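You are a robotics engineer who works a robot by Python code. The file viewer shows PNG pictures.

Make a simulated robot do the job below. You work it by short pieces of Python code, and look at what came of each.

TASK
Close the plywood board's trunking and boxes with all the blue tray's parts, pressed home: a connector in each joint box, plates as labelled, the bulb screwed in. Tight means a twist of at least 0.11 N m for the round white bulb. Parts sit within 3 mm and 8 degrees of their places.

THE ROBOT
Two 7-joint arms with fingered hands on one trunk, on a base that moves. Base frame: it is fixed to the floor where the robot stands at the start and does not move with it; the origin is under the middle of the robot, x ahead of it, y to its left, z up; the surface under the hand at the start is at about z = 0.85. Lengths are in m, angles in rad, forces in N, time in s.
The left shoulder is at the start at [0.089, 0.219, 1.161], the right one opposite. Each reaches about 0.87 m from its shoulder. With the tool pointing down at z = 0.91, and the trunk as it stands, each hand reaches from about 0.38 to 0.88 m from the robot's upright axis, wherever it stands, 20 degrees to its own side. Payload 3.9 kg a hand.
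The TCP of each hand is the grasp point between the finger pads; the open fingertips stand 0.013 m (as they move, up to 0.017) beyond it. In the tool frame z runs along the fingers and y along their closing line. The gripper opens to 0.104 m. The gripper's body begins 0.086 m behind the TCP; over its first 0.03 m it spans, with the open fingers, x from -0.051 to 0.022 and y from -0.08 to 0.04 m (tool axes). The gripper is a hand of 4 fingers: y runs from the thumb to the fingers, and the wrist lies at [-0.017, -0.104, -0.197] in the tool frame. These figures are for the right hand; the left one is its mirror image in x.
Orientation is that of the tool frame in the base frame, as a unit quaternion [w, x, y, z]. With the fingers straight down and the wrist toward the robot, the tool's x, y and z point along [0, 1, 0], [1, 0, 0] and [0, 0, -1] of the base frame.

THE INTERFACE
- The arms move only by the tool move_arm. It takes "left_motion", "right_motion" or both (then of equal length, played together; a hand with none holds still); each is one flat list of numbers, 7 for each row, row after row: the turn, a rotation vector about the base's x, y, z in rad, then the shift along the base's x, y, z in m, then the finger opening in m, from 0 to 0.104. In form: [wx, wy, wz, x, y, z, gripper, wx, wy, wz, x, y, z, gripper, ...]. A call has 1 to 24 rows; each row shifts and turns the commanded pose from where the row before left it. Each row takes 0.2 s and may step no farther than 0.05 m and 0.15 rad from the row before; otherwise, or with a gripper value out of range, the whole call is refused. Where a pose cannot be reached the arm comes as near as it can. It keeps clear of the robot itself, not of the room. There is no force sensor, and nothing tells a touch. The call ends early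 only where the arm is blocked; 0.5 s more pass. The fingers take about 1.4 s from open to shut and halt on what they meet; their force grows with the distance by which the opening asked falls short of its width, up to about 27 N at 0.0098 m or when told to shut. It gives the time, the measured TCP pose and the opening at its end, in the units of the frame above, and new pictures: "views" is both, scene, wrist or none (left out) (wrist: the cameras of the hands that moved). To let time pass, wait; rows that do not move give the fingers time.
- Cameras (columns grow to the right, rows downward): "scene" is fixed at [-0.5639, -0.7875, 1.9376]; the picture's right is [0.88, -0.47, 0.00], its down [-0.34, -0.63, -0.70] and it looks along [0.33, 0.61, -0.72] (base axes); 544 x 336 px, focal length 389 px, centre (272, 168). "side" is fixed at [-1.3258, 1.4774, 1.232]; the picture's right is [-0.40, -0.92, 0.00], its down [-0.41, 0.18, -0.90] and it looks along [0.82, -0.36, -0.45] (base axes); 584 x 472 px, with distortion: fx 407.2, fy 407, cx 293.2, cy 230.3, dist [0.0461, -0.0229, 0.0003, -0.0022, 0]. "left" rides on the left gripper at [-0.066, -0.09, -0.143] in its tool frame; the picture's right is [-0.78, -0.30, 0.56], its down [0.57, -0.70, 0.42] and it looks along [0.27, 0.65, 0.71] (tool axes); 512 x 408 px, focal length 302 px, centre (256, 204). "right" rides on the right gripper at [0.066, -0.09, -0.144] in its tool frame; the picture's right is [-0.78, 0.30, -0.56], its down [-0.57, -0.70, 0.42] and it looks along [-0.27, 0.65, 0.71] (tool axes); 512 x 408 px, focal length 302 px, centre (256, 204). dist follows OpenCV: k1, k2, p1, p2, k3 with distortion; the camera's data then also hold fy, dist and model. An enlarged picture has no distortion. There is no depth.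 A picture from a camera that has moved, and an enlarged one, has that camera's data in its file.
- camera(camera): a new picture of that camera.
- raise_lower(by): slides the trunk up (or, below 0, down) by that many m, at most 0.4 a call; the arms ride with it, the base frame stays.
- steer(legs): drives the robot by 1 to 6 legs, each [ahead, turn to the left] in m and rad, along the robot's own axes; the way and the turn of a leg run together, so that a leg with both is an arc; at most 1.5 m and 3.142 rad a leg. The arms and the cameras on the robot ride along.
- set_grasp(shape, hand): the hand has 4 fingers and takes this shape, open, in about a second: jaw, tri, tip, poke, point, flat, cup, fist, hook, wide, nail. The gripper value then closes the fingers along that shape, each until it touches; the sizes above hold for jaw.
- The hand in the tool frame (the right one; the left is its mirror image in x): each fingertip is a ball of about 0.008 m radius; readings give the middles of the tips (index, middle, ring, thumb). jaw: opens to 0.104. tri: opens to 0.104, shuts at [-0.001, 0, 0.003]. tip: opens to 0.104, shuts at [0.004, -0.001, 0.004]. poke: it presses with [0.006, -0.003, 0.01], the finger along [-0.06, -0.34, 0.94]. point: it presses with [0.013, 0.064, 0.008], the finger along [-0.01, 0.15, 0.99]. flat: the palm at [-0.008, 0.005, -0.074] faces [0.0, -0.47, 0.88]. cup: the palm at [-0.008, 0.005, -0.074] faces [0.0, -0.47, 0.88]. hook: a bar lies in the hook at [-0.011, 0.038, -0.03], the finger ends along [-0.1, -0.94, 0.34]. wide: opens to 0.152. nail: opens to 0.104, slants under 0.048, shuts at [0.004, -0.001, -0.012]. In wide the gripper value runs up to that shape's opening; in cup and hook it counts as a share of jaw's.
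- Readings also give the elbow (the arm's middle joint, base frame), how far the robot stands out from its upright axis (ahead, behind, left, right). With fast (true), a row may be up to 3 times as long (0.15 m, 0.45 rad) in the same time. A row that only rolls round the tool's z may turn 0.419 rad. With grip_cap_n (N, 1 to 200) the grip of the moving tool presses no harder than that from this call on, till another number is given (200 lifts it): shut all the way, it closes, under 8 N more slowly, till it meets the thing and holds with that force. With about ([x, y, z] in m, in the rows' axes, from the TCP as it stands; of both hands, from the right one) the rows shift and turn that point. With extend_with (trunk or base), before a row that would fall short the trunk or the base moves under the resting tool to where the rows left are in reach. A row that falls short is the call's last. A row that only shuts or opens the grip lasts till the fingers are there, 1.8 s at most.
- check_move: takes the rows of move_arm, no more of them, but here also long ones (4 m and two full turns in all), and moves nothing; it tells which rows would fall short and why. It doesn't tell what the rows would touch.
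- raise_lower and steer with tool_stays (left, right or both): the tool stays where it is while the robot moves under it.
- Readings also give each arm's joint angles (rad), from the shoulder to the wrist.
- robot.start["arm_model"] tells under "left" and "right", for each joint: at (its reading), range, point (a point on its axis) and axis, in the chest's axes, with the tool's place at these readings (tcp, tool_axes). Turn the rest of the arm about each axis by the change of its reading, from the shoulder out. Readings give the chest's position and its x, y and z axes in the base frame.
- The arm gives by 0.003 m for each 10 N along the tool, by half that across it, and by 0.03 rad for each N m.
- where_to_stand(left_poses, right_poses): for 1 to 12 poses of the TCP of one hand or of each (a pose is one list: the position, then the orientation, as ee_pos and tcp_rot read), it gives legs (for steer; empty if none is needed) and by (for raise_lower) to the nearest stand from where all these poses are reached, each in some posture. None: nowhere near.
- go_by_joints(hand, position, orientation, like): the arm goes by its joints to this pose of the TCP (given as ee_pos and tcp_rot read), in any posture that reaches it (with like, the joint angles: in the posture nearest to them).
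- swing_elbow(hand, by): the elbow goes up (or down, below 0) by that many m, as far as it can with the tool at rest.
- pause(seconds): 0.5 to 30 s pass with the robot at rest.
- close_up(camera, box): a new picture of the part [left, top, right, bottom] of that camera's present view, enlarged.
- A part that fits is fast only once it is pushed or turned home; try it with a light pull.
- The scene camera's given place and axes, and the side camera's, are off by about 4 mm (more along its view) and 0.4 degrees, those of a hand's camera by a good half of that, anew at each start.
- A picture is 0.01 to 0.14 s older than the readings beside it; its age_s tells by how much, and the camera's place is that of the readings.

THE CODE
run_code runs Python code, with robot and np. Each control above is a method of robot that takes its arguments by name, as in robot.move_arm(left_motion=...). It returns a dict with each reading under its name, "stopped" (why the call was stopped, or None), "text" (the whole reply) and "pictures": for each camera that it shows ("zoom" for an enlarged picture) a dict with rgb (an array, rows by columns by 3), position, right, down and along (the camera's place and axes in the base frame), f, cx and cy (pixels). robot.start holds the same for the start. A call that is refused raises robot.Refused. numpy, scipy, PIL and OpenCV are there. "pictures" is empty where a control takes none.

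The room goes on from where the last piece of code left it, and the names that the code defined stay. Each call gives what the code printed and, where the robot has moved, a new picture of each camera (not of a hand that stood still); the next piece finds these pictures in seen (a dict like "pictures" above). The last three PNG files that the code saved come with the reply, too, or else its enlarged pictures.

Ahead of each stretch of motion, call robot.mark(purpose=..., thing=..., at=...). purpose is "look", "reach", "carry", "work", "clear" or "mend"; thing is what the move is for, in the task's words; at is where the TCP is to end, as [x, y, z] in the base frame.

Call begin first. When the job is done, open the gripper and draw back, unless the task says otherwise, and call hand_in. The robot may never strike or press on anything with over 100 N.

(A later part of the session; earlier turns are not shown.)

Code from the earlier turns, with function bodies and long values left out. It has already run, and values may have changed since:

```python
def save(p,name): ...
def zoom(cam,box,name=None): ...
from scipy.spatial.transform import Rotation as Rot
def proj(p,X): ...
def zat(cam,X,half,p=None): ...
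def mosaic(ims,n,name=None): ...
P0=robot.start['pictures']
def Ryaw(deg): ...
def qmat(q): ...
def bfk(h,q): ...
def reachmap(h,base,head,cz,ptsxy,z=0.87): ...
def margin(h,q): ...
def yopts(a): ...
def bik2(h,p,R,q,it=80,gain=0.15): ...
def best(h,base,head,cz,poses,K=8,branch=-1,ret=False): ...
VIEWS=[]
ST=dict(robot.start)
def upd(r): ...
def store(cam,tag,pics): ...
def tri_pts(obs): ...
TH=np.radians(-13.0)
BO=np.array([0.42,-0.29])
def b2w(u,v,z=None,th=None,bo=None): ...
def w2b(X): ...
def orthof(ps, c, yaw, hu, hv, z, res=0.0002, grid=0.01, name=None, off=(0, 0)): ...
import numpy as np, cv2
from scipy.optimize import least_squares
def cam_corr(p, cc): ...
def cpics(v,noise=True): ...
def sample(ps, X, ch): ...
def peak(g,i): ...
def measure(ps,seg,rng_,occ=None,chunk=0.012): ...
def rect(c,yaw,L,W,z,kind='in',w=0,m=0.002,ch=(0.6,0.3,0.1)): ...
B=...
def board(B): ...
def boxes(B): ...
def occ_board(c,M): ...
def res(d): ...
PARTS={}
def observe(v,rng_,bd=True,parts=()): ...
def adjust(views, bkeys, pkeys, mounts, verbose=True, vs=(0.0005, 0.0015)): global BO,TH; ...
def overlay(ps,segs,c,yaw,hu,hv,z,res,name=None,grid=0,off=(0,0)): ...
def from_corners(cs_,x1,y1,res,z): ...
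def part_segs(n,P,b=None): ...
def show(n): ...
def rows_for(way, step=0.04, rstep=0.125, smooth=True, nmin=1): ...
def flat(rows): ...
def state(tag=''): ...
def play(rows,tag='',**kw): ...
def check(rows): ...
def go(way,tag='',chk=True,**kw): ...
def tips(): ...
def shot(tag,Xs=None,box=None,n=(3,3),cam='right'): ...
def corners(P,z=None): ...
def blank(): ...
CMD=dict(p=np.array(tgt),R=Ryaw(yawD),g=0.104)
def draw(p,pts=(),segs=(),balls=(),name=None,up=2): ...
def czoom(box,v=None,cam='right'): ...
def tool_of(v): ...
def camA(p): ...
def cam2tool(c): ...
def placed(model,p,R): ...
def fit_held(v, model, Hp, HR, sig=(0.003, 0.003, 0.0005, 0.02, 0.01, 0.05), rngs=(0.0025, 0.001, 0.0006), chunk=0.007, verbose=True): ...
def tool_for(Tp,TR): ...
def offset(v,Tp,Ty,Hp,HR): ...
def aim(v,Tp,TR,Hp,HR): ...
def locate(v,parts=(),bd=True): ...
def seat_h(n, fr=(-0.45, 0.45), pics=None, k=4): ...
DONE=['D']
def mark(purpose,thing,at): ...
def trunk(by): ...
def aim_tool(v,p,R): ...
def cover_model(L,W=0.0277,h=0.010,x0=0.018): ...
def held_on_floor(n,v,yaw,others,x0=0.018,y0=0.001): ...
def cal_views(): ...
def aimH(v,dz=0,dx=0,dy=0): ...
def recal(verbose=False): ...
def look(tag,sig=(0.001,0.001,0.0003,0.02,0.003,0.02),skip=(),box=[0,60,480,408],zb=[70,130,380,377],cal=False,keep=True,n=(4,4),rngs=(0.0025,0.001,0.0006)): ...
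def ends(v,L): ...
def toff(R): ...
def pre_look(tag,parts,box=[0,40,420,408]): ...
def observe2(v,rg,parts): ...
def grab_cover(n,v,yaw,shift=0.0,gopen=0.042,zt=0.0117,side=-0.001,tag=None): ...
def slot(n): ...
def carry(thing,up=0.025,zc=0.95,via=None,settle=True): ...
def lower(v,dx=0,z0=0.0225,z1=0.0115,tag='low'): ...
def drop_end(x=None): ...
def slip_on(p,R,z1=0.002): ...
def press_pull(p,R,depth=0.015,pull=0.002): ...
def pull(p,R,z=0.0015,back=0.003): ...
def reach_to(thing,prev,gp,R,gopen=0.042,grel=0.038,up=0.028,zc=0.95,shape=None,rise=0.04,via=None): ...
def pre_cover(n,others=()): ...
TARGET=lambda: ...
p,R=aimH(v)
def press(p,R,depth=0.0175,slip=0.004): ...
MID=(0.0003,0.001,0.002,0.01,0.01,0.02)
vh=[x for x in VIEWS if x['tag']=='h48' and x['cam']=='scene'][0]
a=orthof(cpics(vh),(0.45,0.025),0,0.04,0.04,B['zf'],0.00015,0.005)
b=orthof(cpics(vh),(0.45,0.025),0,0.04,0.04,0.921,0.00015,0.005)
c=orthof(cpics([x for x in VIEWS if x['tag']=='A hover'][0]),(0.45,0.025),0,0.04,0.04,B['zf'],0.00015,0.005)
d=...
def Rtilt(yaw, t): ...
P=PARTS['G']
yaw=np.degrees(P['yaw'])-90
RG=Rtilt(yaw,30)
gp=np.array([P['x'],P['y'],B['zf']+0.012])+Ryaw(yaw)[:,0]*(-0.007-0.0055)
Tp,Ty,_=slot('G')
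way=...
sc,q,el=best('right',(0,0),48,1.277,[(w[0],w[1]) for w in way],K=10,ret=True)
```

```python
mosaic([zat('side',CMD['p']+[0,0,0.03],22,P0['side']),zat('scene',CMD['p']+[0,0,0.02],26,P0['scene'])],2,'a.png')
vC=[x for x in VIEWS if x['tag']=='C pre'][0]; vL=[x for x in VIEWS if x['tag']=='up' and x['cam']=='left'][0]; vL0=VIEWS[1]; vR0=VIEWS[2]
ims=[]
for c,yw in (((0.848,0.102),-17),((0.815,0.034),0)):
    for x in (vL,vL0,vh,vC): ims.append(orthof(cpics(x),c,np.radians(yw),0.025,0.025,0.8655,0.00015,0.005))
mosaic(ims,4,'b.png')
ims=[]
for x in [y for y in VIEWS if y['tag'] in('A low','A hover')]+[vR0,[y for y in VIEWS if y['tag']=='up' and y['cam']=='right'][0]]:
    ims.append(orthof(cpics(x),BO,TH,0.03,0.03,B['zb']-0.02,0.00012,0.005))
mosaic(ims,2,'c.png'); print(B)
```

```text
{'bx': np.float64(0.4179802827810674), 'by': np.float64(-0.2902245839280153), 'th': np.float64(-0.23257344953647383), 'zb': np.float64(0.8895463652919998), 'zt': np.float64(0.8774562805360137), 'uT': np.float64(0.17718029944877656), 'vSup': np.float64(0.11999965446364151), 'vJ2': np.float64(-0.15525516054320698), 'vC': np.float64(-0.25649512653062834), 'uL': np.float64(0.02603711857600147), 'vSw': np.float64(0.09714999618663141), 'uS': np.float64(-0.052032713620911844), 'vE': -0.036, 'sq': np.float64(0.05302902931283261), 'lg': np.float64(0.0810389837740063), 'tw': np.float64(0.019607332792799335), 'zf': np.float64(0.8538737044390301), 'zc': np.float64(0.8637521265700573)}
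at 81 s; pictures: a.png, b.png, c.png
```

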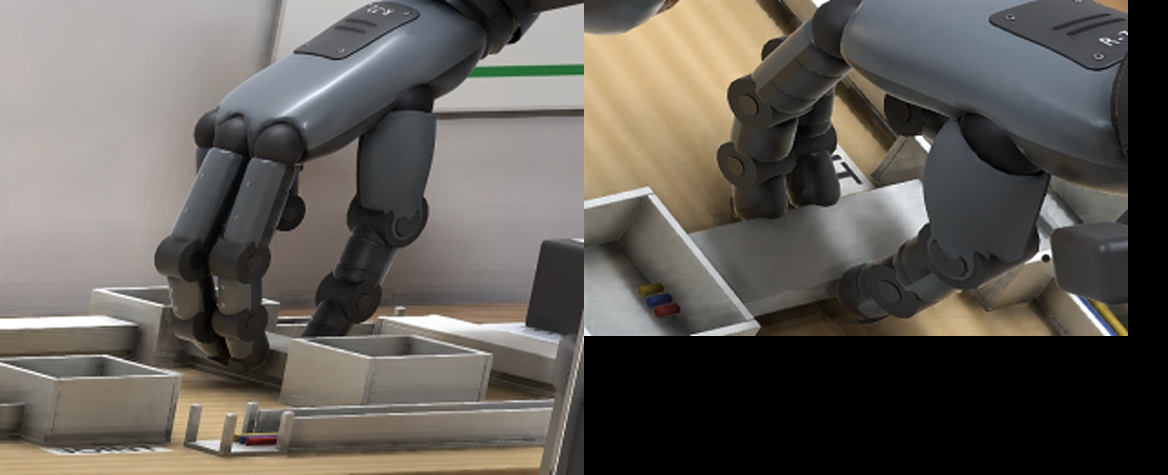

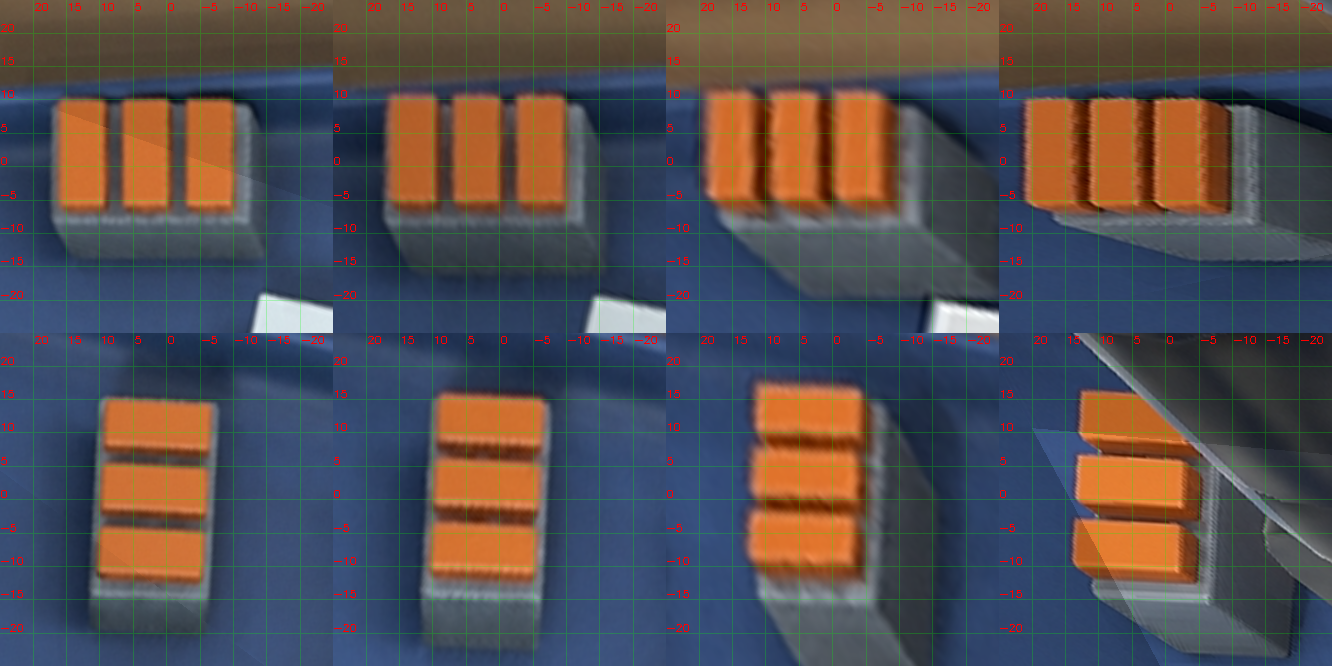

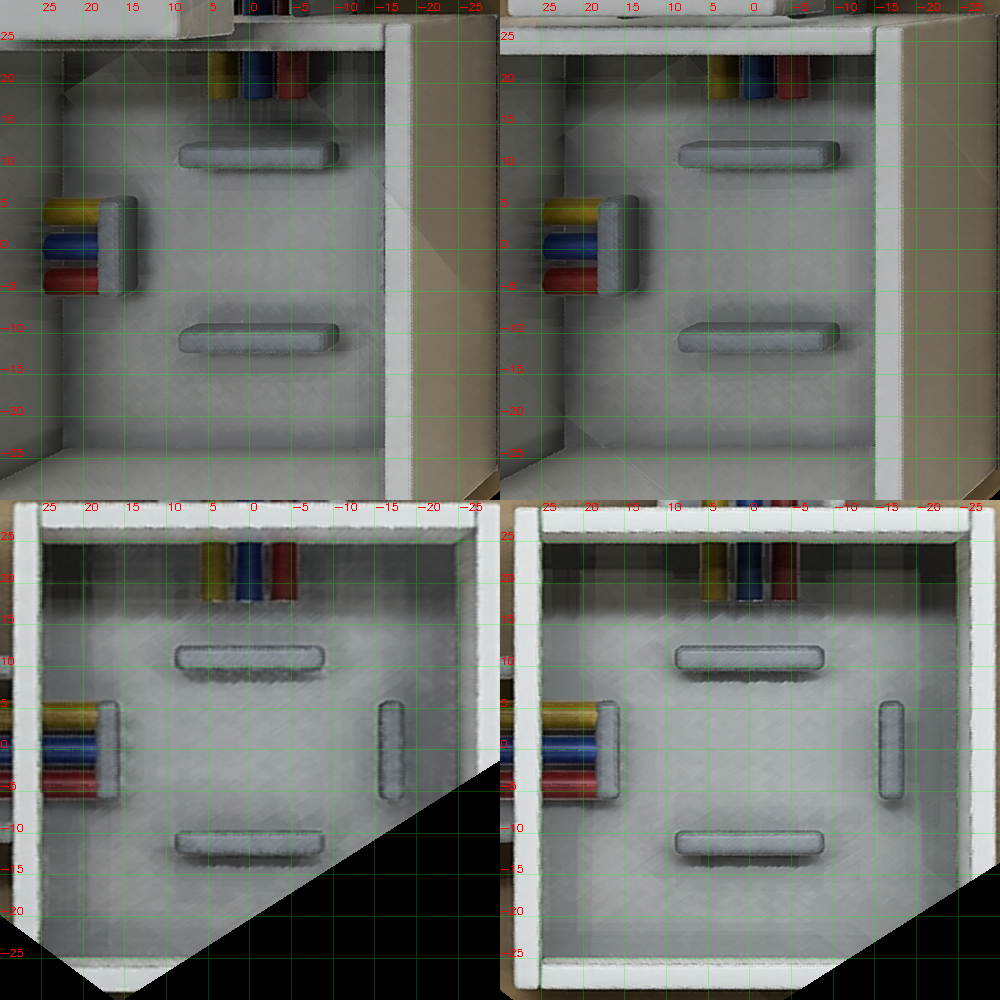

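```python
ZL=B['zf']+0.015
PARTS['con2']=dict(x=0.8150,y=0.0362,yaw=np.radians(-2.0),L=0.030,W=0.018,z=B['zf']+0.012)
PARTS['con1']=dict(x=0.848+0.0003*0.956+0.0023*0.292,y=0.102-0.0003*0.292+0.0023*0.956,yaw=np.radians(73),L=0.030,W=0.018,z=B['zf']+0.012)
P=PARTS['con2']; gp=np.array([P['x'],P['y'],ZL+0.006]); J1=b2w(0,0,B['zb']+0.004); J2=b2w(B['uT'],B['vJ2'],B['zb']+0.004)
way=[(CMD['p']+[0,0,0.06],CMD['R'],0.04),(gp+[-0.02,-0.03,0.07],Ryaw(88),0.04),(gp,Ryaw(88),0.04),(gp+[-0.02,0,0.06],Ryaw(88),0.04),(np.array([0.55,-0.2,0.95]),Ryaw(140),0.04),(J1+[0,0,0.05],Ryaw(166.7),0.04),(J1-[0,0,0.015],Ryaw(166.7),0.04)]
print(robot.check_move(right_motion=flat(way))['text'])
sc,q,el=best('right',(0,0),48,1.277,[(w[0],w[1]) for w in way],K=10,ret=True); print(np.round(sc,2)); print(np.round(q,2)); print(np.round(el[:,2]+1.277,2))
```

```text
every row is in reach
right fingertips at the last pose, as now bent (base frame): [[0.395, -0.293, 0.875], [0.401, -0.274, 0.875], [0.427, -0.261, 0.943], [0.435, -0.292, 0.876]]
[0.23 0.81 0.36 0.82 0.32 0.03 0.23]
[[-0.9   0.65  1.22  1.37  1.72 -1.78 -1.68]
 [ 0.39  1.25 -0.28  1.04  1.86 -1.2  -1.14]
 [ 0.76  0.93 -0.25  0.4   1.58 -1.25 -1.44]
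 [ 0.44  1.18 -0.3   1.02  1.78 -1.19 -1.1 ]
 [-0.83  1.14  0.66  1.8   1.94 -1.69 -1.87]
 [-1.12  0.78  0.79  2.15  1.67 -1.93 -2.34]
 [ 0.76  2.16 -1.95  2.02  2.37 -0.97 -2.77]]
[1.16 1.2  1.18 1.19 1.22 1.21 1.4 ]
at 81 s; pictures: scene, side
```

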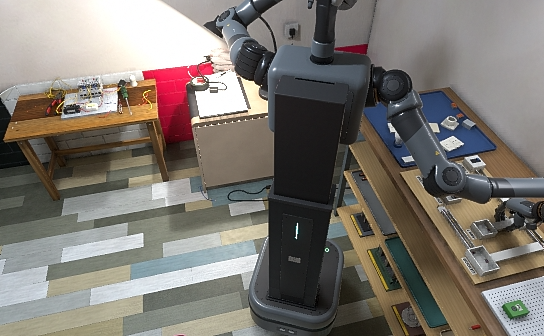

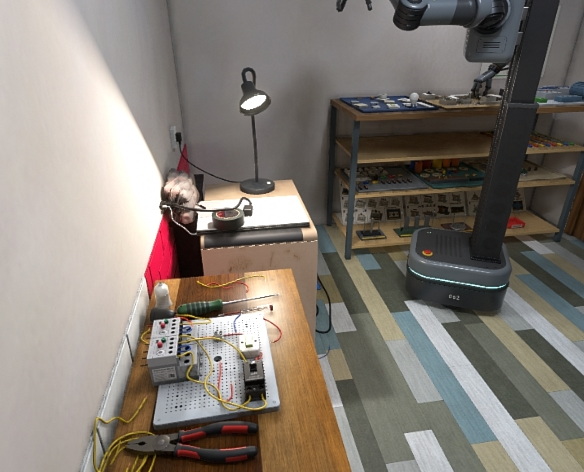

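```python
L2=[('con1pk',(.849,.104,.873),-17),('J1',(.418,-.29,.89),-13),('Epk',(.557,.182,.866),-9),('E',(.432,-.243,.88),-13),('Hpk',(.482,-.08,.866),77),('H',(.335,-.41,.88),-13),('cappk',(.80,-.025,.87),8),('cap',(.36,-.315,.885),-13),('lid2pk',(.645,.035,.868),55),('lid1pk',(.615,.24,.868),0),('swpk',(.523,.098,.868),64),('sw',(.44,-.196,.89),77),('sockpk',(.645,-.078,.868),2),('sockpk90',(.645,-.078,.868),92),('sock',(.31,-.53,.89),-13),('lamppk',(.735,.015,.88),18),('lamp',(.41,-.447,.9),-13),('Tpk',(.61,.16,.87),65),('elbpk',(.7,.23,.87),-20),('Gpk',None,0)]
poses=[]
for n,p_,y in L2:
    if p_ is None: poses+=[(np.array([.495,-.015,.866]),RG),(np.array([.495,-.015,.866])-RG[:,2]*.05,RG)]
    else: poses+=[(p_,Ryaw(y)),(np.array(p_)+[0,0,.06],Ryaw(y))]
for head,cz in [(48,1.33),(48,1.36),(25,1.36),(20,1.33),(15,1.3),(15,1.36),(10,1.33),(5,1.3),(5,1.36)]:
    sc,q=best('right',(0,0),head,cz,poses,K=10)
    print(head,cz,' '.join('%s:%d%d'%(n[0],*np.minimum(9,np.ceil(s*10))) for n,s in zip(L2,sc.reshape(-1,2))))
```

```text
48 1.33 con1pk:79 J1:10 Epk:65 E:00 Hpk:42 H:00 cappk:99 cap:20 lid2pk:87 lid1pk:86 swpk:54 sw:42 sockpk:75 sockpk90:98 sock:44 lamppk:99 lamp:66 Tpk:87 elbpk:86 Gpk:32
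48 1.36 con1pk:69 J1:00 Epk:65 E:01 Hpk:53 H:00 cappk:99 cap:00 lid2pk:97 lid1pk:87 swpk:64 sw:43 sockpk:86 sockpk90:98 sock:44 lamppk:99 lamp:37 Tpk:97 elbpk:86 Gpk:43
25 1.36 con1pk:00 J1:32 Epk:76 E:42 Hpk:64 H:00 cappk:89 cap:22 lid2pk:99 lid1pk:78 swpk:87 sw:53 sockpk:98 sockpk90:99 sock:45 lamppk:99 lamp:54 Tpk:99 elbpk:00 Gpk:75
20 1.33 con1pk:00 J1:31 Epk:66 E:32 Hpk:54 H:00 cappk:89 cap:20 lid2pk:99 lid1pk:68 swpk:86 sw:43 sockpk:98 sockpk90:99 sock:54 lamppk:99 lamp:43 Tpk:99 elbpk:00 Gpk:64
15 1.3 con1pk:00 J1:21 Epk:66 E:31 Hpk:54 H:21 cappk:89 cap:20 lid2pk:99 lid1pk:00 swpk:87 sw:43 sockpk:98 sockpk90:99 sock:43 lamppk:99 lamp:42 Tpk:99 elbpk:00 Gpk:54
15 1.36 con1pk:00 J1:42 Epk:76 E:53 Hpk:75 H:32 cappk:08 cap:32 lid2pk:99 lid1pk:00 swpk:98 sw:54 sockpk:99 sockpk90:99 sock:54 lamppk:99 lamp:54 Tpk:99 elbpk:00 Gpk:76
10 1.33 con1pk:00 J1:32 Epk:07 E:42 Hpk:75 H:32 cappk:07 cap:31 lid2pk:99 lid1pk:00 swpk:98 sw:54 sockpk:99 sockpk90:99 sock:54 lamppk:99 lamp:53 Tpk:89 elbpk:00 Gpk:75
5 1.3 con1pk:00 J1:32 Epk:00 E:32 Hpk:65 H:43 cappk:06 cap:20 lid2pk:99 lid1pk:00 swpk:98 sw:53 sockpk:99 sockpk90:99 sock:43 lamppk:89 lamp:43 Tpk:89 elbpk:00 Gpk:65
5 1.36 con1pk:00 J1:53 Epk:00 E:53 Hpk:86 H:43 cappk:00 cap:42 lid2pk:99 lid1pk:00 swpk:99 sw:65 sockpk:99 sockpk90:69 sock:64 lamppk:68 lamp:64 Tpk:07 elbpk:00 Gpk:86
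at 81 s; pictures: none, as the robot has not moved
```

```python
def clear(prev,rise=0.05,grel=0.038):
    mark('clear',prev,CMD['p']+[0,0,rise])
    rows=[(CMD['p'],CMD['R'],grel)]+rows_for([(CMD['p']+[0,0,rise],CMD['R'],grel)],step=0.03)
    rows=[(a,b,grel) for a,b,c in rows]
    play(rows,'clear')
def shape(s):
    r=upd(robot.set_grasp(shape=s,hand='right')); CMD['g']=0.104; print(s,r['right_fingertips'],r['right_finger_gap'])
def travel(thing,gp,R,gopen,up=0.028,zc=0.95,via=None,purpose='reach',axis=None):
    mark(purpose,thing,gp)
    a=CMD['p']; p=gp-toff(R)+(np.array([0,0,1.]) if axis is None else axis)*up; d=(p-a)*[1,1,0]; d/=np.linalg.norm(d)
    way=[(np.r_[a[:2]+d[:2]*0.05,max(zc,a[2]+0.01)],CMD['R'],CMD['g'])]+(via or [])+[(np.r_[p[:2]-d[:2]*0.035,max(zc-0.005,p[2]+0.035)],R,gopen),(p,R,gopen)]
    for st in (0.04,0.043,0.046):
        rows=rows_for(way,step=st,rstep=0.125*st/0.04)
        if len(rows)<=24: break
    t=check(rows+[(gp,R,gopen)])
    if 'short' in t: print(t); raise RuntimeError('short')
    return play(rows,'pre')
clear('trunking cover (94 mm)',0.055)
mark('reach','connector',gp)
shape('tip')
yaw=88.0; R0=Ryaw(yaw)
gp=np.array([P['x'],P['y'],ZL+0.003+0.004])-R0[:,0]*0.004
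travel('connector',gp,R0,0.030,up=0.022)
print(ST['right_fingertips'])
```

```text
clear t=83.1 tcp [ 482.  -466.1  942.2] err mm [-1.9  1.1  3.2] mrad [-1. -2.  4.] gap 37.6 cz 1.277 q [-0.91  0.64  1.21  1.38  1.74 -1.76 -1.68] 
tip [[0.0113, 0.0538, 0.0031], [-0.0104, -0.0042, -0.0427], [-0.0296, -0.0071, -0.0544], [-0.0003, -0.0584, 0.0006]] 0.0938
pre t=88.2 tcp [818.5  36.6 898.9] err mm [-1.9  2.1  1. ] mrad [ 2. -0. -5.] gap 30.3 cz 1.277 q [ 0.66  0.91  0.01  0.59  1.36 -1.33 -1.33] 
[[0.0088, 0.0228, 0.0035], [-0.0114, -0.0037, -0.0464], [-0.0296, -0.0071, -0.0544], [0.0004, -0.0238, 0.0027]]
at 88 s; pictures: scene, right, side
```

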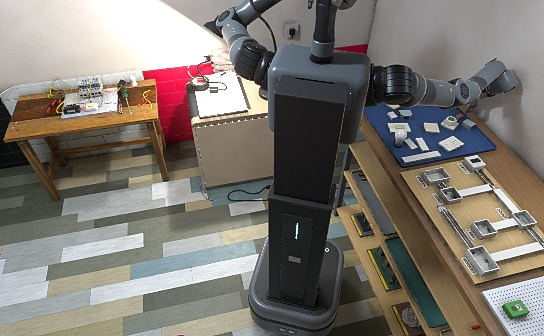

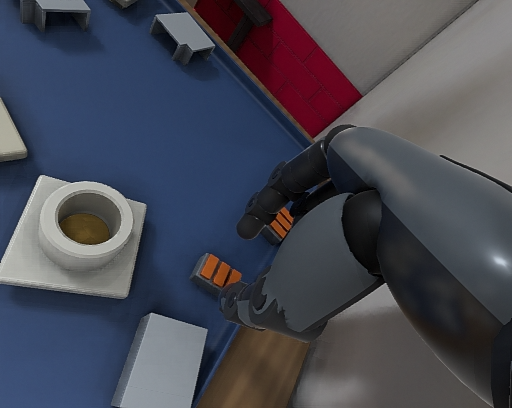

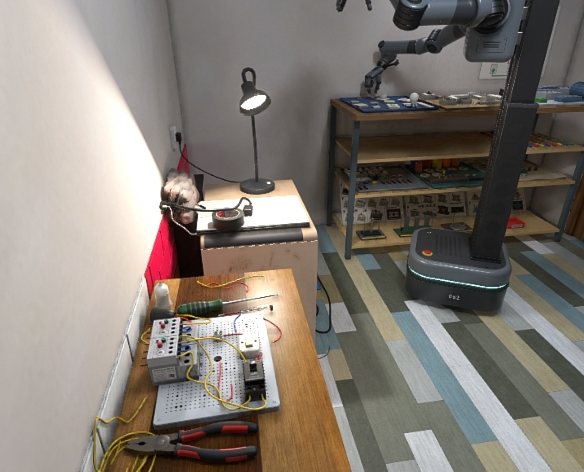

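```python
v=shot('con2 pre',box=[0,0,330,408],n=(3,4)); vcon=v
a=np.array
def con_model(ks=(1,0,-1)):
    # frame like the tool's: x along the 30 mm, y across, z down, origin on the levers' top
    m=[];ch=(1,0,-0.5)
    for k in ks:
        c=k*0.0095
        m+=[(a([c-.0025,.0079,0]),a([c+.0025,.0079,0]),'in',0,a([0,-1.,0]),ch),(a([c-.0025,-.0079,0]),a([c+.0025,-.0079,0]),'in',0,a([0,1.,0]),ch),
            (a([c+.0035,-.007,0]),a([c+.0035,.007,0]),'in',0,a([-1.,0,0]),ch),(a([c-.0035,-.007,0]),a([c-.0035,.007,0]),'in',0,a([1.,0,0]),ch)]
    ch=(1,0.3,-0.3)
    m+=[(a([.002,-.009,.015]),a([.014,-.009,.015]),'any',0,a([0,1.,0]),ch),(a([.015,-.008,.015]),a([.015,.008,.015]),'any',0,a([-1.,0,0]),ch)]
    return m
def fit_on(v,model,x,y,z,yaw,sig=(0.003,0.003,0.0007,0.002,0.002,0.06),rngs=(0.002,0.001,0.0005),chunk=0.005):
    tp,tR=tool_of(v); Hp=tR.T@(np.array([x,y,z])-tp); HR=tR.T@Ryaw(yaw)
    Hp,HR=fit_held(v,model,Hp,HR,sig=sig,rngs=rngs,chunk=chunk)
    p=tp+tR@Hp;R=tR@HR; yw=np.degrees(np.arctan2(R[1,1],R[0,1])); print('world',np.round(p*1e3,1),'yaw %.1f'%yw,'tool-cmd',np.round((tp-CMD['p'])*1e3,1))
    return p,R,yw,Hp,HR
cm_=con_model((1,0))
pc,Rc,yc,Hp,HR=fit_on(v,cm_,P['x'],P['y'],ZL,88.0)
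draw(czoom([170,200,290,296+10],v),segs=placed(cm_,pc,Rc),balls=[(t,0.008) for t in tips()[[0,3]]],name='a.png')
mosaic([zat('side',CMD['p']+[0,0,0.02],16,P0['side']),zoom('right',[100,300,230,404])],2,'b.png');
```

```text
held: pos [ 2.91 -2.29 28.99] rot deg [ 0.14 -0.13  1.16] n [0 0 0 2 1 1 2 3 1 1] med 0.04 sd [ 0.2  0.3  0.6  2.   2.  11.9]
world [814.2  35.2 868.4] yaw 86.7 tool-cmd [-3.2  2.8 -0.5]
at 88 s; pictures: a.png, b.png
```

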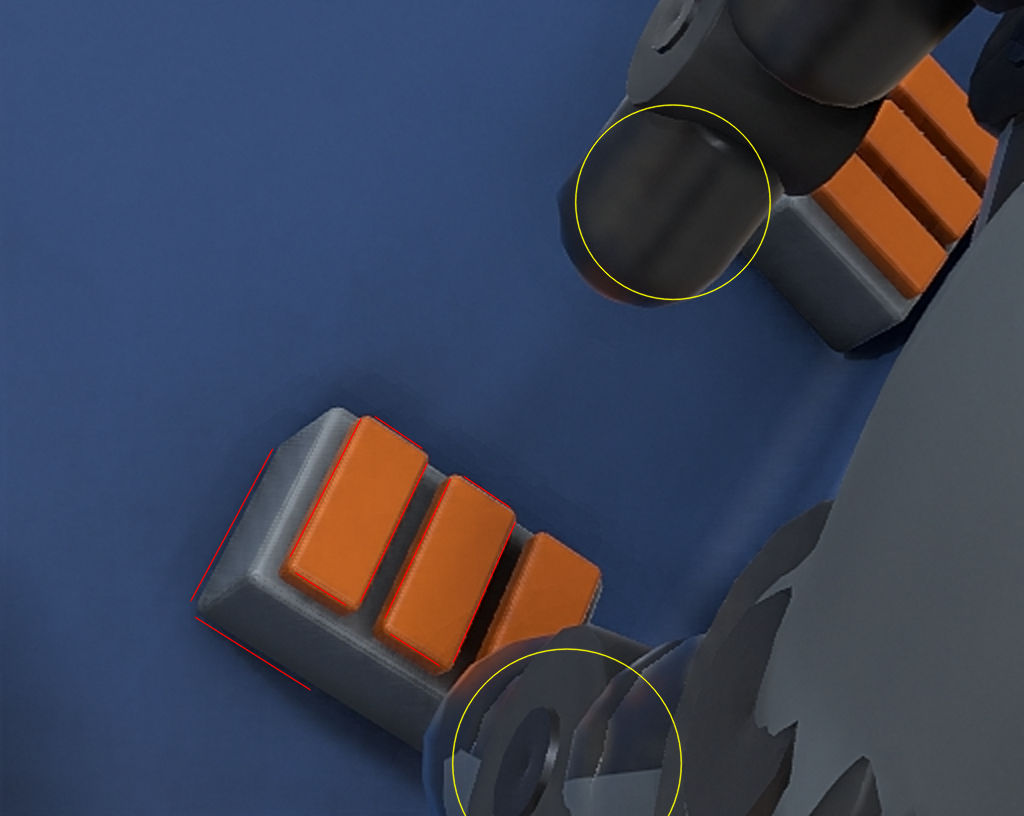

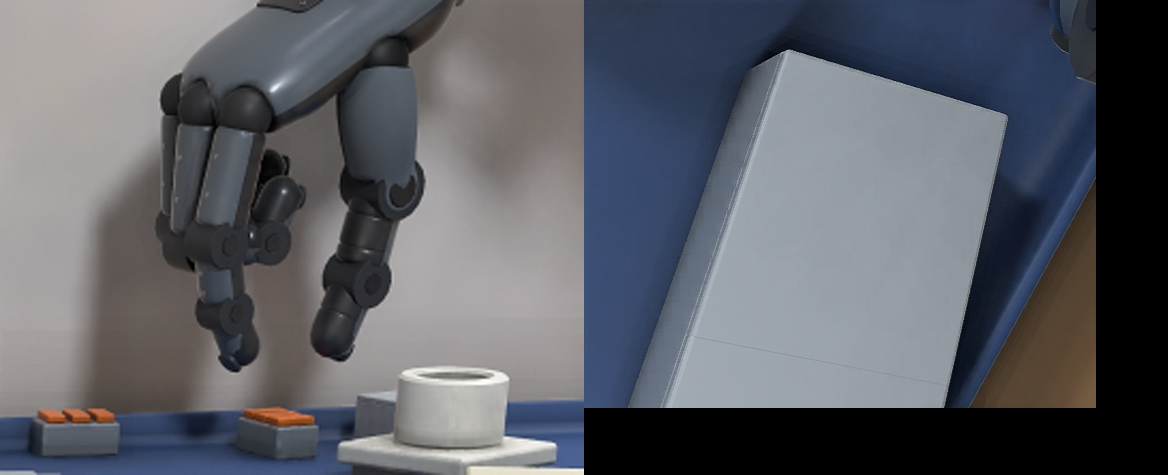

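```python
PIN=np.array([0.0043,0.0,0.0031]); SK=14.0
def pinch_pose(pc,yc,above):
    R=Ryaw(yc-SK); return np.array(pc)+[0,0,above]-R@PIN,R
pt,Rt=pinch_pose(pc,yc,0.0023)
p,R=aim_tool(v,pt,Rt)
rows=rows_for([(p+[0,0,0.012],R,0.028),(p,R,0.028)],step=0.010,rstep=0.1)
play(rows,'down')
play([(p,R,0.0)],'pinch',grip_cap_n=6); print(ST['right_fingertips'])
v=shot('con2 grip',box=[170,190,320,330],n=(2,2))
cm_=con_model((1,0))
pc2,Rc2,yc2,Hp,HR=fit_on(v,cm_,pc[0],pc[1],pc[2],yc,sig=(0.003,0.003,0.0007,0.01,0.01,0.1))
tp,tR=tool_of(v)
draw(czoom([190,200,300,288],v),segs=placed(cm_,pc2,Rc2),balls=[(tp+tR@np.array(ST['right_fingertips'][i]),0.008) for i in (0,3)],name='a.png')
save(zat('side',CMD['p']+[0,0,0.01],12,P0['side']),'b.png')
```

```text
down t=89.4 tcp [819.1  31.4 874.6] err mm [-2.4  0.3  0.3] mrad [-4. -2.  0.] gap 29.5 cz 1.277 q [ 0.44  0.88  0.07  0.87  1.28 -1.15 -0.98] 
pinch t=90.9 tcp [819.3  32.3 876.2] err mm [-2.2  1.2  1.9] mrad [-4. -2.  0.] gap 12.6 cz 1.277 q [ 0.44  0.88  0.07  0.87  1.28 -1.16 -0.98] 
[[0.0074, 0.0125, 0.0039], [-0.0109, -0.0031, -0.0499], [-0.0295, -0.0065, -0.0589], [-0.0002, -0.0121, 0.0018]]
held: pos [4.94 1.16 7.41] rot deg [ -0.07   0.41 -14.1 ] n [0 0 2 0 0 1 2 0 1] med 0.06 sd [ 0.3  0.4  0.7  9.6  9.6 16.6]
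world [814.6  35.3 868.1] yaw 87.0 tool-cmd [-2.6  1.6  1.3]
at 91 s; pictures: scene, right, side, a.png, b.png
```

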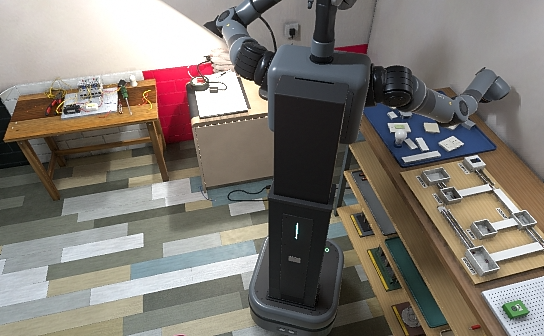

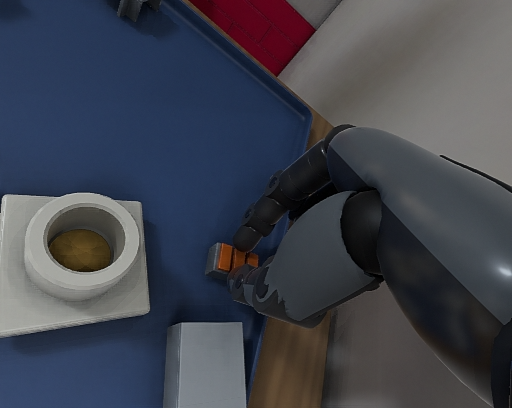

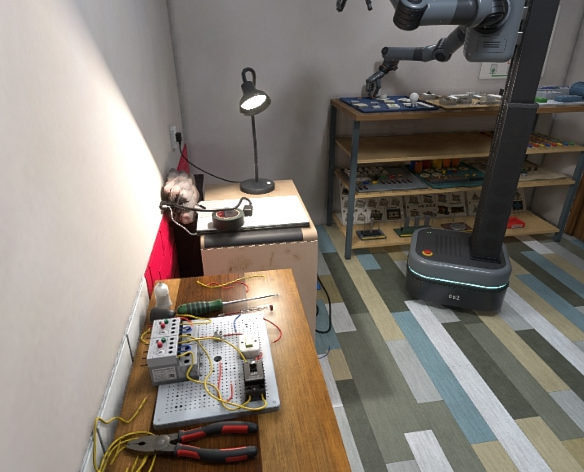

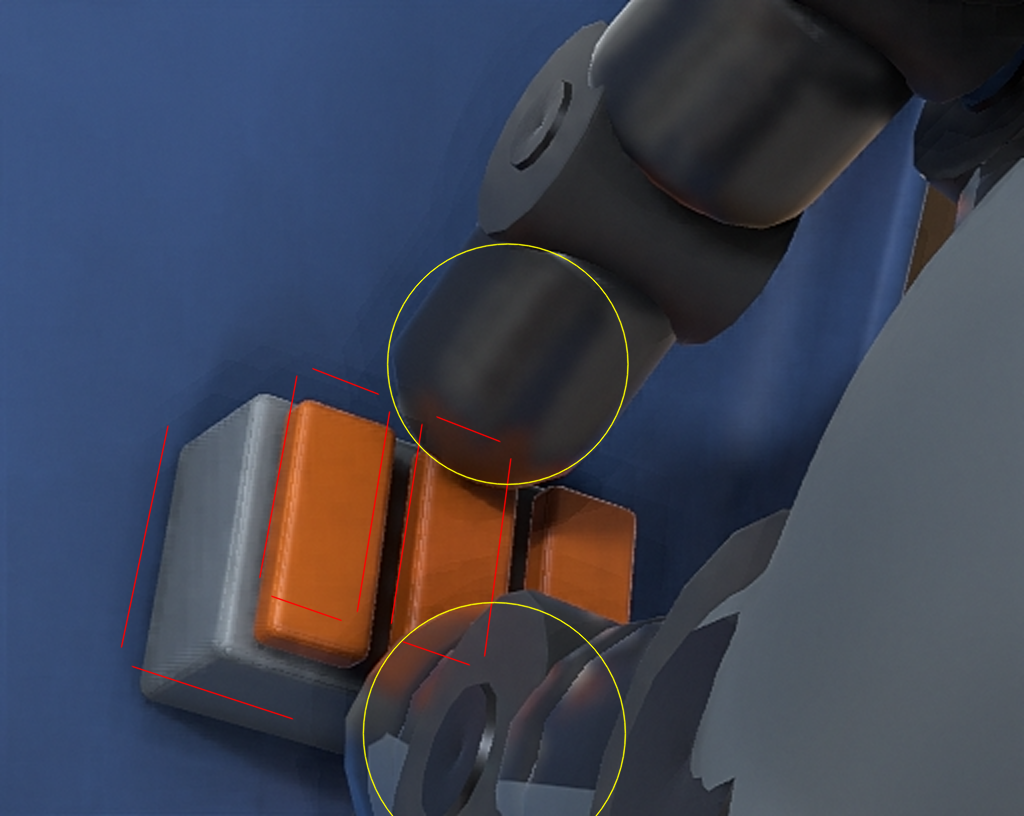

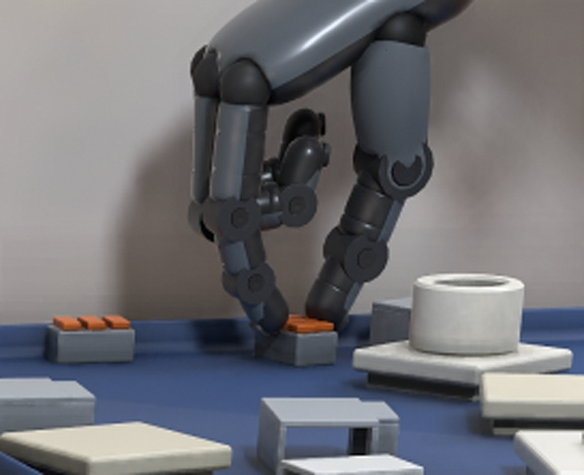

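```python
pc2,Rc2,yc2,Hp,HR=fit_on(v,cm_,pc[0]+0.0005,pc[1]-0.0022,pc[2],yc,sig=(0.003,0.003,0.0007,0.01,0.01,0.1),rngs=(0.0012,0.001,0.0005))
draw(czoom([190,200,300,288],v),segs=placed(cm_,pc2,Rc2),name='a.png');
```

```text
held: pos [ 3.76 -1.3   7.58] rot deg [-0.4  -0.28 -8.98] n [1 0 3 1 0 0 2 2 1 1] med 0.08 sd [ 0.2  0.3  0.5  9.5  8.2 12.4]
world [815.   32.6 868. ] yaw 81.9 tool-cmd [-2.6  1.6  1.3]
at 91 s; pictures: a.png
```

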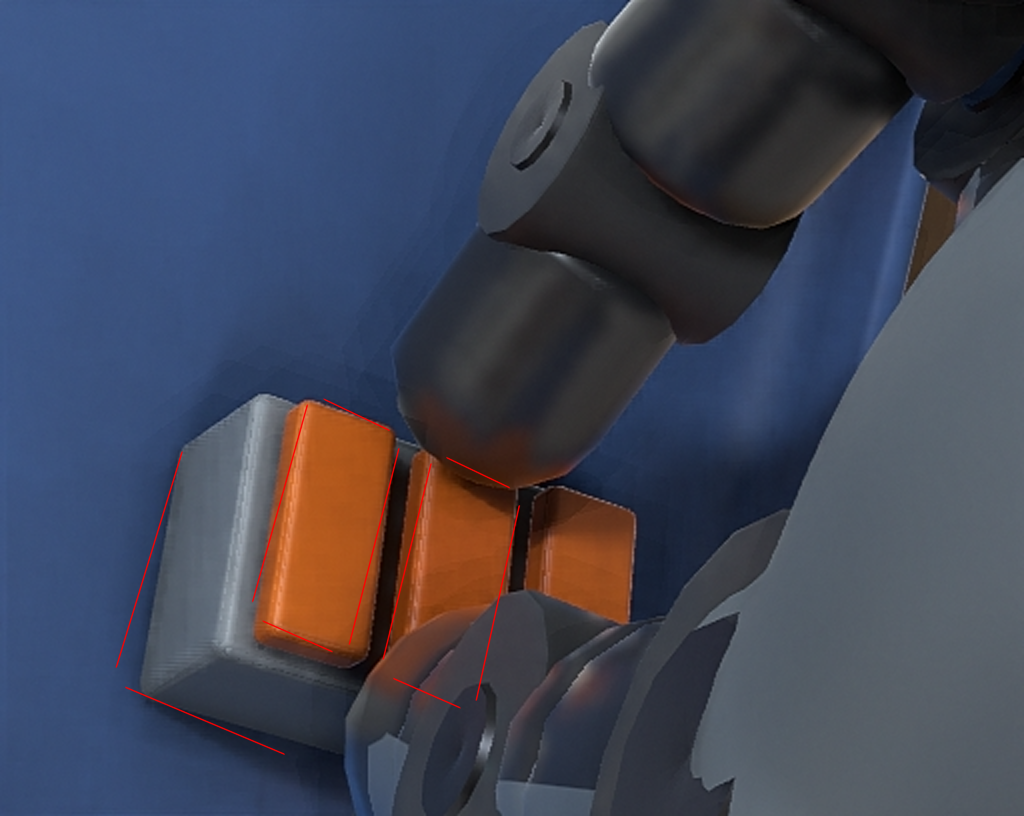

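```python
def pnp(zp,pts,p0,R0,up=2,sig=(0.01,0.01,0.01,0.5,0.5,0.5)):
    X=np.array([q[0] for q in pts])*1e-3; U=np.array([q[1] for q in pts])/up
    def f(x): return np.r_[((proj(zp,p0+x[:3]+X@(Rot.from_rotvec(x[3:]).as_matrix()@R0).T)-U)/1.5).ravel(),x/np.array(sig)]
    s=least_squares(f,np.zeros(6),x_scale=0.001); R=Rot.from_rotvec(s.x[3:]).as_matrix()@R0
    yw=np.degrees(np.arctan2(R[1,1],R[0,1]))
    print('pnp',np.round((p0+s.x[:3])*1e3,1),'yaw %.1f'%yw,'x axis z %.3f y axis z %.3f'%(R[2,0],R[2,1]),'res px',np.round(s.fun[:-6]*1.5*up).astype(int))
    return p0+s.x[:3],R,yw
zp=czoom([190,200,300,288],v)
pts=[((14.7,8.7,3.2),(262,397)),((14.7,-8.7,3.2),(222,652)),((14.7,8.7,14.7),(183,447)),((14.7,-8.7,14.7),(143,692)),((12.8,7.7,0.1),(306,403)),((6.2,7.7,0.1),(393,429)),((6.2,-7.7,.1),(361,650)),((12.8,-7.7,.1),(267,625)),((-6.2,7.7,.1),(549,488)),((-12.8,7.7,.1),(634,514))]
pc2,Rc2,yc2=pnp(zp,pts,pc,Rc)
draw(zp,segs=placed(cm_,pc2,Rc2),name='a.png')
save(zat('side',pc,8,P0['side']),'b.png')
print(tp+np.array(ST['right_fingertips'])[[0,3]]@tR.T)
```

```text
pnp [816.6  34.5 866. ] yaw 88.7 x axis z -0.019 y axis z 0.009 res px [-2 -2 -3 -5  2  2 -1  0 -1  0  0  3  2  4  3  2  2 -2 -2 -1]
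[[0.8155398  0.04683582 0.87160497]
 [0.81557334 0.02109945 0.8738339 ]]
at 91 s; pictures: a.png, b.png
```

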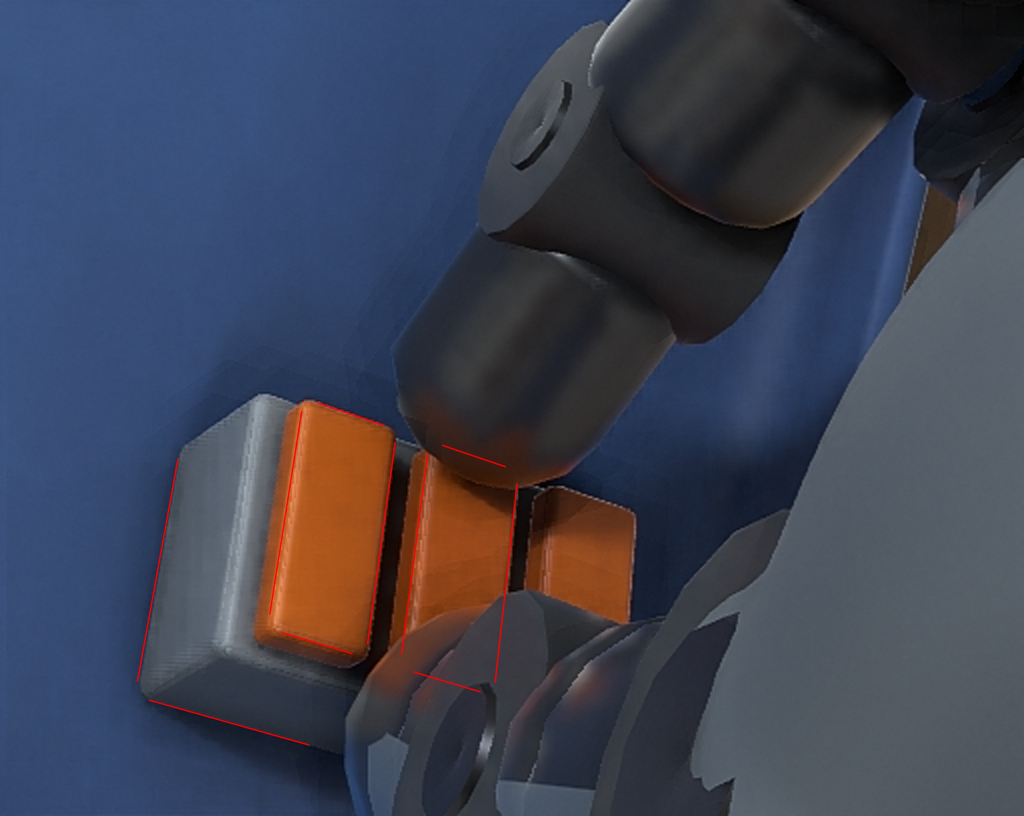

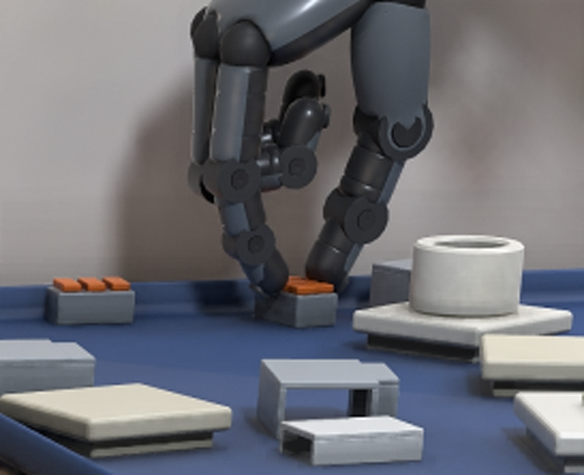

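```python
mark('mend','connector',CMD['p']-[0,0,0.003])
Rr=CMD['R']@Rot.from_euler('x',-2.5,degrees=True).as_matrix()
print('thumb z change',((Rr-CMD['R'])@np.array([0,-0.0155,0]))[2]*1e3)
p=CMD['p']+[0,0,-0.0029]
play([(CMD['p'],CMD['R'],0.024),(p,Rr,0.024),(p,Rr,0.024),(p,Rr,0.0)],'pinch'); print(ST['right_fingertips'])
v=shot('con2 grip2',box=[170,190,320,330],n=(2,2)); tp,tR=tool_of(v); print('tool-cmd',(tp-CMD['p'])*1e3)
zp=czoom([190,200,300,288],v); draw(zp,name='a.png')
save(zat('side',pc,8,P0['side']),'b.png')
```

```text
thumb z change -0.6761329673280082
pinch t=93.8 tcp [820.4  32.9 871.5] err mm [-1.1  1.8  0.1] mrad [ 2.  2. -2.] gap 14.5 cz 1.277 q [ 0.42  0.87  0.1   0.86  1.32 -1.14 -1.02] 
[[0.0084, 0.0136, 0.0037], [-0.0114, -0.0024, -0.0506], [-0.0295, -0.0065, -0.0589], [-0.0003, -0.0144, 0.0022]]
tool-cmd [-0.68977814  2.18713532 -0.19661008]
at 94 s; pictures: scene, right, side, a.png, b.png
```

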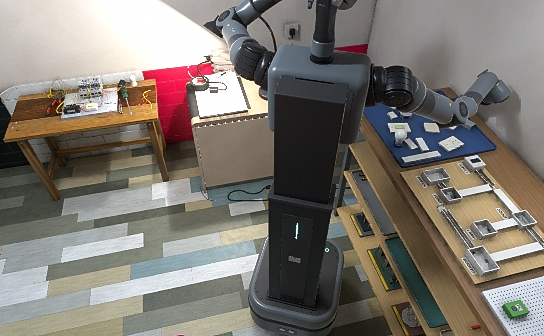

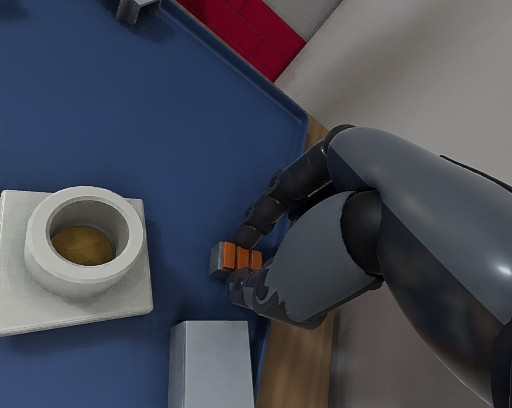

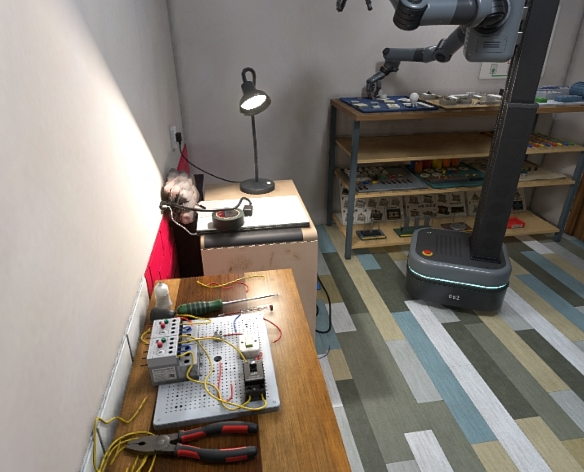

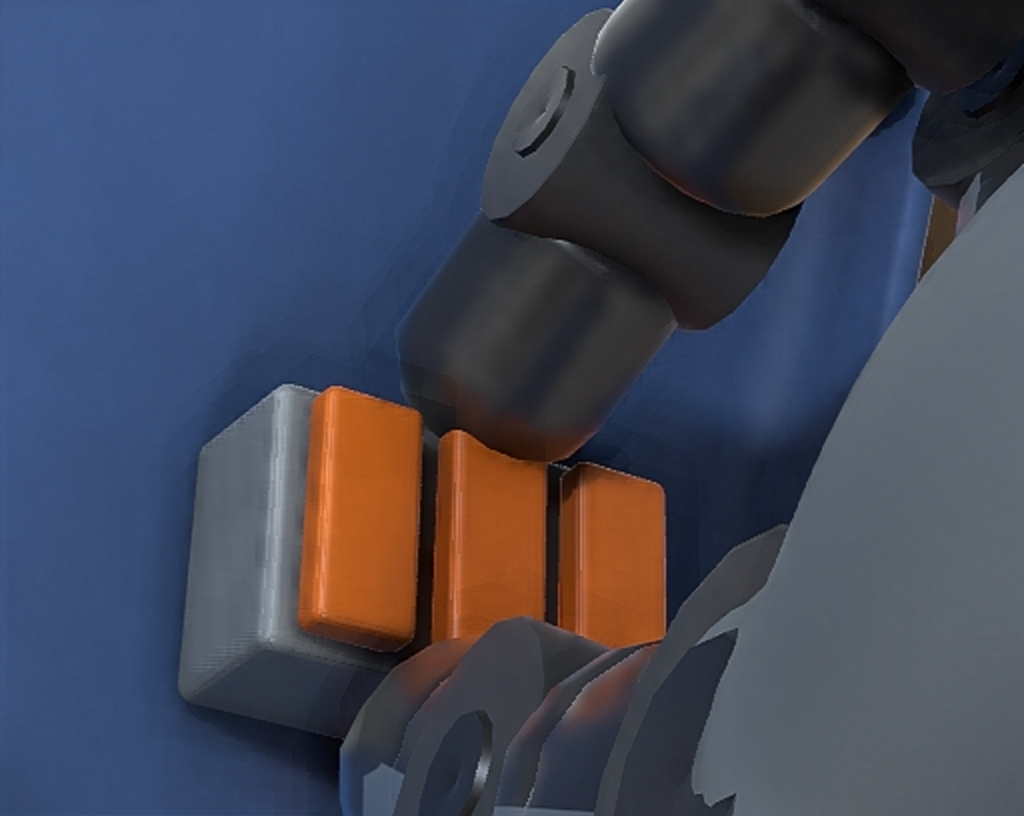

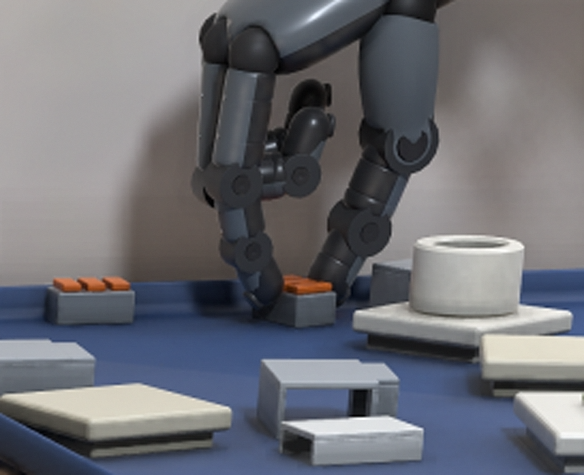

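```python
pts=[((14.7,8.7,3.2),(287,388)),((14.7,-8.7,3.2),(266,641)),((14.7,8.7,14.7),(203,448)),((14.7,-8.7,14.7),(183,695)),((12.8,7.7,0.1),(331,389)),((6.2,7.7,0.1),(419,412)),((6.2,-7.7,.1),(412,636)),((12.8,-7.7,.1),(316,610)),((-6.2,7.7,.1),(581,465)),((-12.8,7.7,.1),(663,487))]
pc2,Rc2,yc2=pnp(zp,pts,np.array([0.815,0.034,ZL]),Ryaw(90))
pc3,Rc3,yc3=pnp(zp,pts,np.array([0.815,0.034,ZL]),Ryaw(90),sig=(0.01,0.01,0.0002,0.003,0.003,0.5))
def con_model():
    m=[];ch=(1,0,-0.5);pt=0.0095;w=0.0035;l=0.0078
    # far ends and the -x sides of the levers are silhouettes against grey or blue
    for k in (1,-1): m.append((a([k*pt-.0025,l,0]),a([k*pt+.0025,l,0]),'in',0,a([0,-1.,0]),ch))
    for k,y0 in ((1,-.0065),(0,-.003),(-1,-.002)): m.append((a([k*pt-w,y0,0]),a([k*pt-w,.0055,0]),'in',0,a([1.,0,0]),ch))
    m+=[(a([pt+w,-.0065,.0028]),a([pt+w,.0065,.0028]),'in',0,a([-1.,0,0]),ch),(a([pt-.0025,-l,.0028]),a([pt+.0025,-l,.0028]),'in',0,a([0,1.,0]),ch)]
    ch=(0.5,0.4,0.1)
    m+=[(a([.006,-.0088,.0147]),a([.0138,-.0088,.0147]),'any',0,a([0,1.,0]),ch),(a([.0148,-.0075,.0147]),a([.0148,.0075,.0147]),'any',0,a([-1.,0,0]),ch),(a([.0148,.0088,.0045]),a([.0148,.0088,.0135]),'any',0,a([0,-1.,0]),ch)]
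    return m
cm_=con_model()
pc4,Rc4,yc4,Hp,HR=fit_on(v,cm_,*pc3,yc3,sig=(0.002,0.002,0.003,0.01,0.01,0.05),rngs=(0.0008,0.0005),chunk=0.004)
pc4,Rc4,yc4,Hp,HR=fit_on(v,cm_,pc3[0],pc3[1],ZL,yc3,sig=(0.002,0.002,0.0003,0.005,0.005,0.05),rngs=(0.0008,0.0005),chunk=0.004)
draw(zp,segs=placed(cm_,pc4,Rc4),name='a.png');
```

```text
pnp [818.9  35.6 865.8] yaw 91.2 x axis z -0.017 y axis z -0.017 res px [-2 -3 -1 -3  2  3 -2  1  2 -1  3  3 -1  1  1  3  0 -3 -2 -1]
pnp [817.4  34.1 868.7] yaw 91.6 x axis z -0.001 y axis z -0.002 res px [-2 -6 -2  0 -2 -2 -7  2  3 -3  5  1  0  5  2  7  3 -4  2 -1]
held: pos [2.95 0.53 3.97] rot deg [  3.05   0.53 -19.02] n [1 1 1 2 2 3 1 2 4 2] med 0.05 sd [0.1 0.2 0.3 7.3 6.  6.2]
world [818.2  34.8 867.2] yaw 91.9 tool-cmd [-0.7  2.2 -0.2]
held: pos [ 3.36 -0.33  2.61] rot deg [  2.49   0.3  -18.67] n [1 1 2 1 1 2 1 2 4 2] med 0.05 sd [0.1 0.2 0.3 4.7 4.4 6.2]
world [817.5  34.1 868.6] yaw 91.6 tool-cmd [-0.7  2.2 -0.2]
at 94 s; pictures: a.png
```

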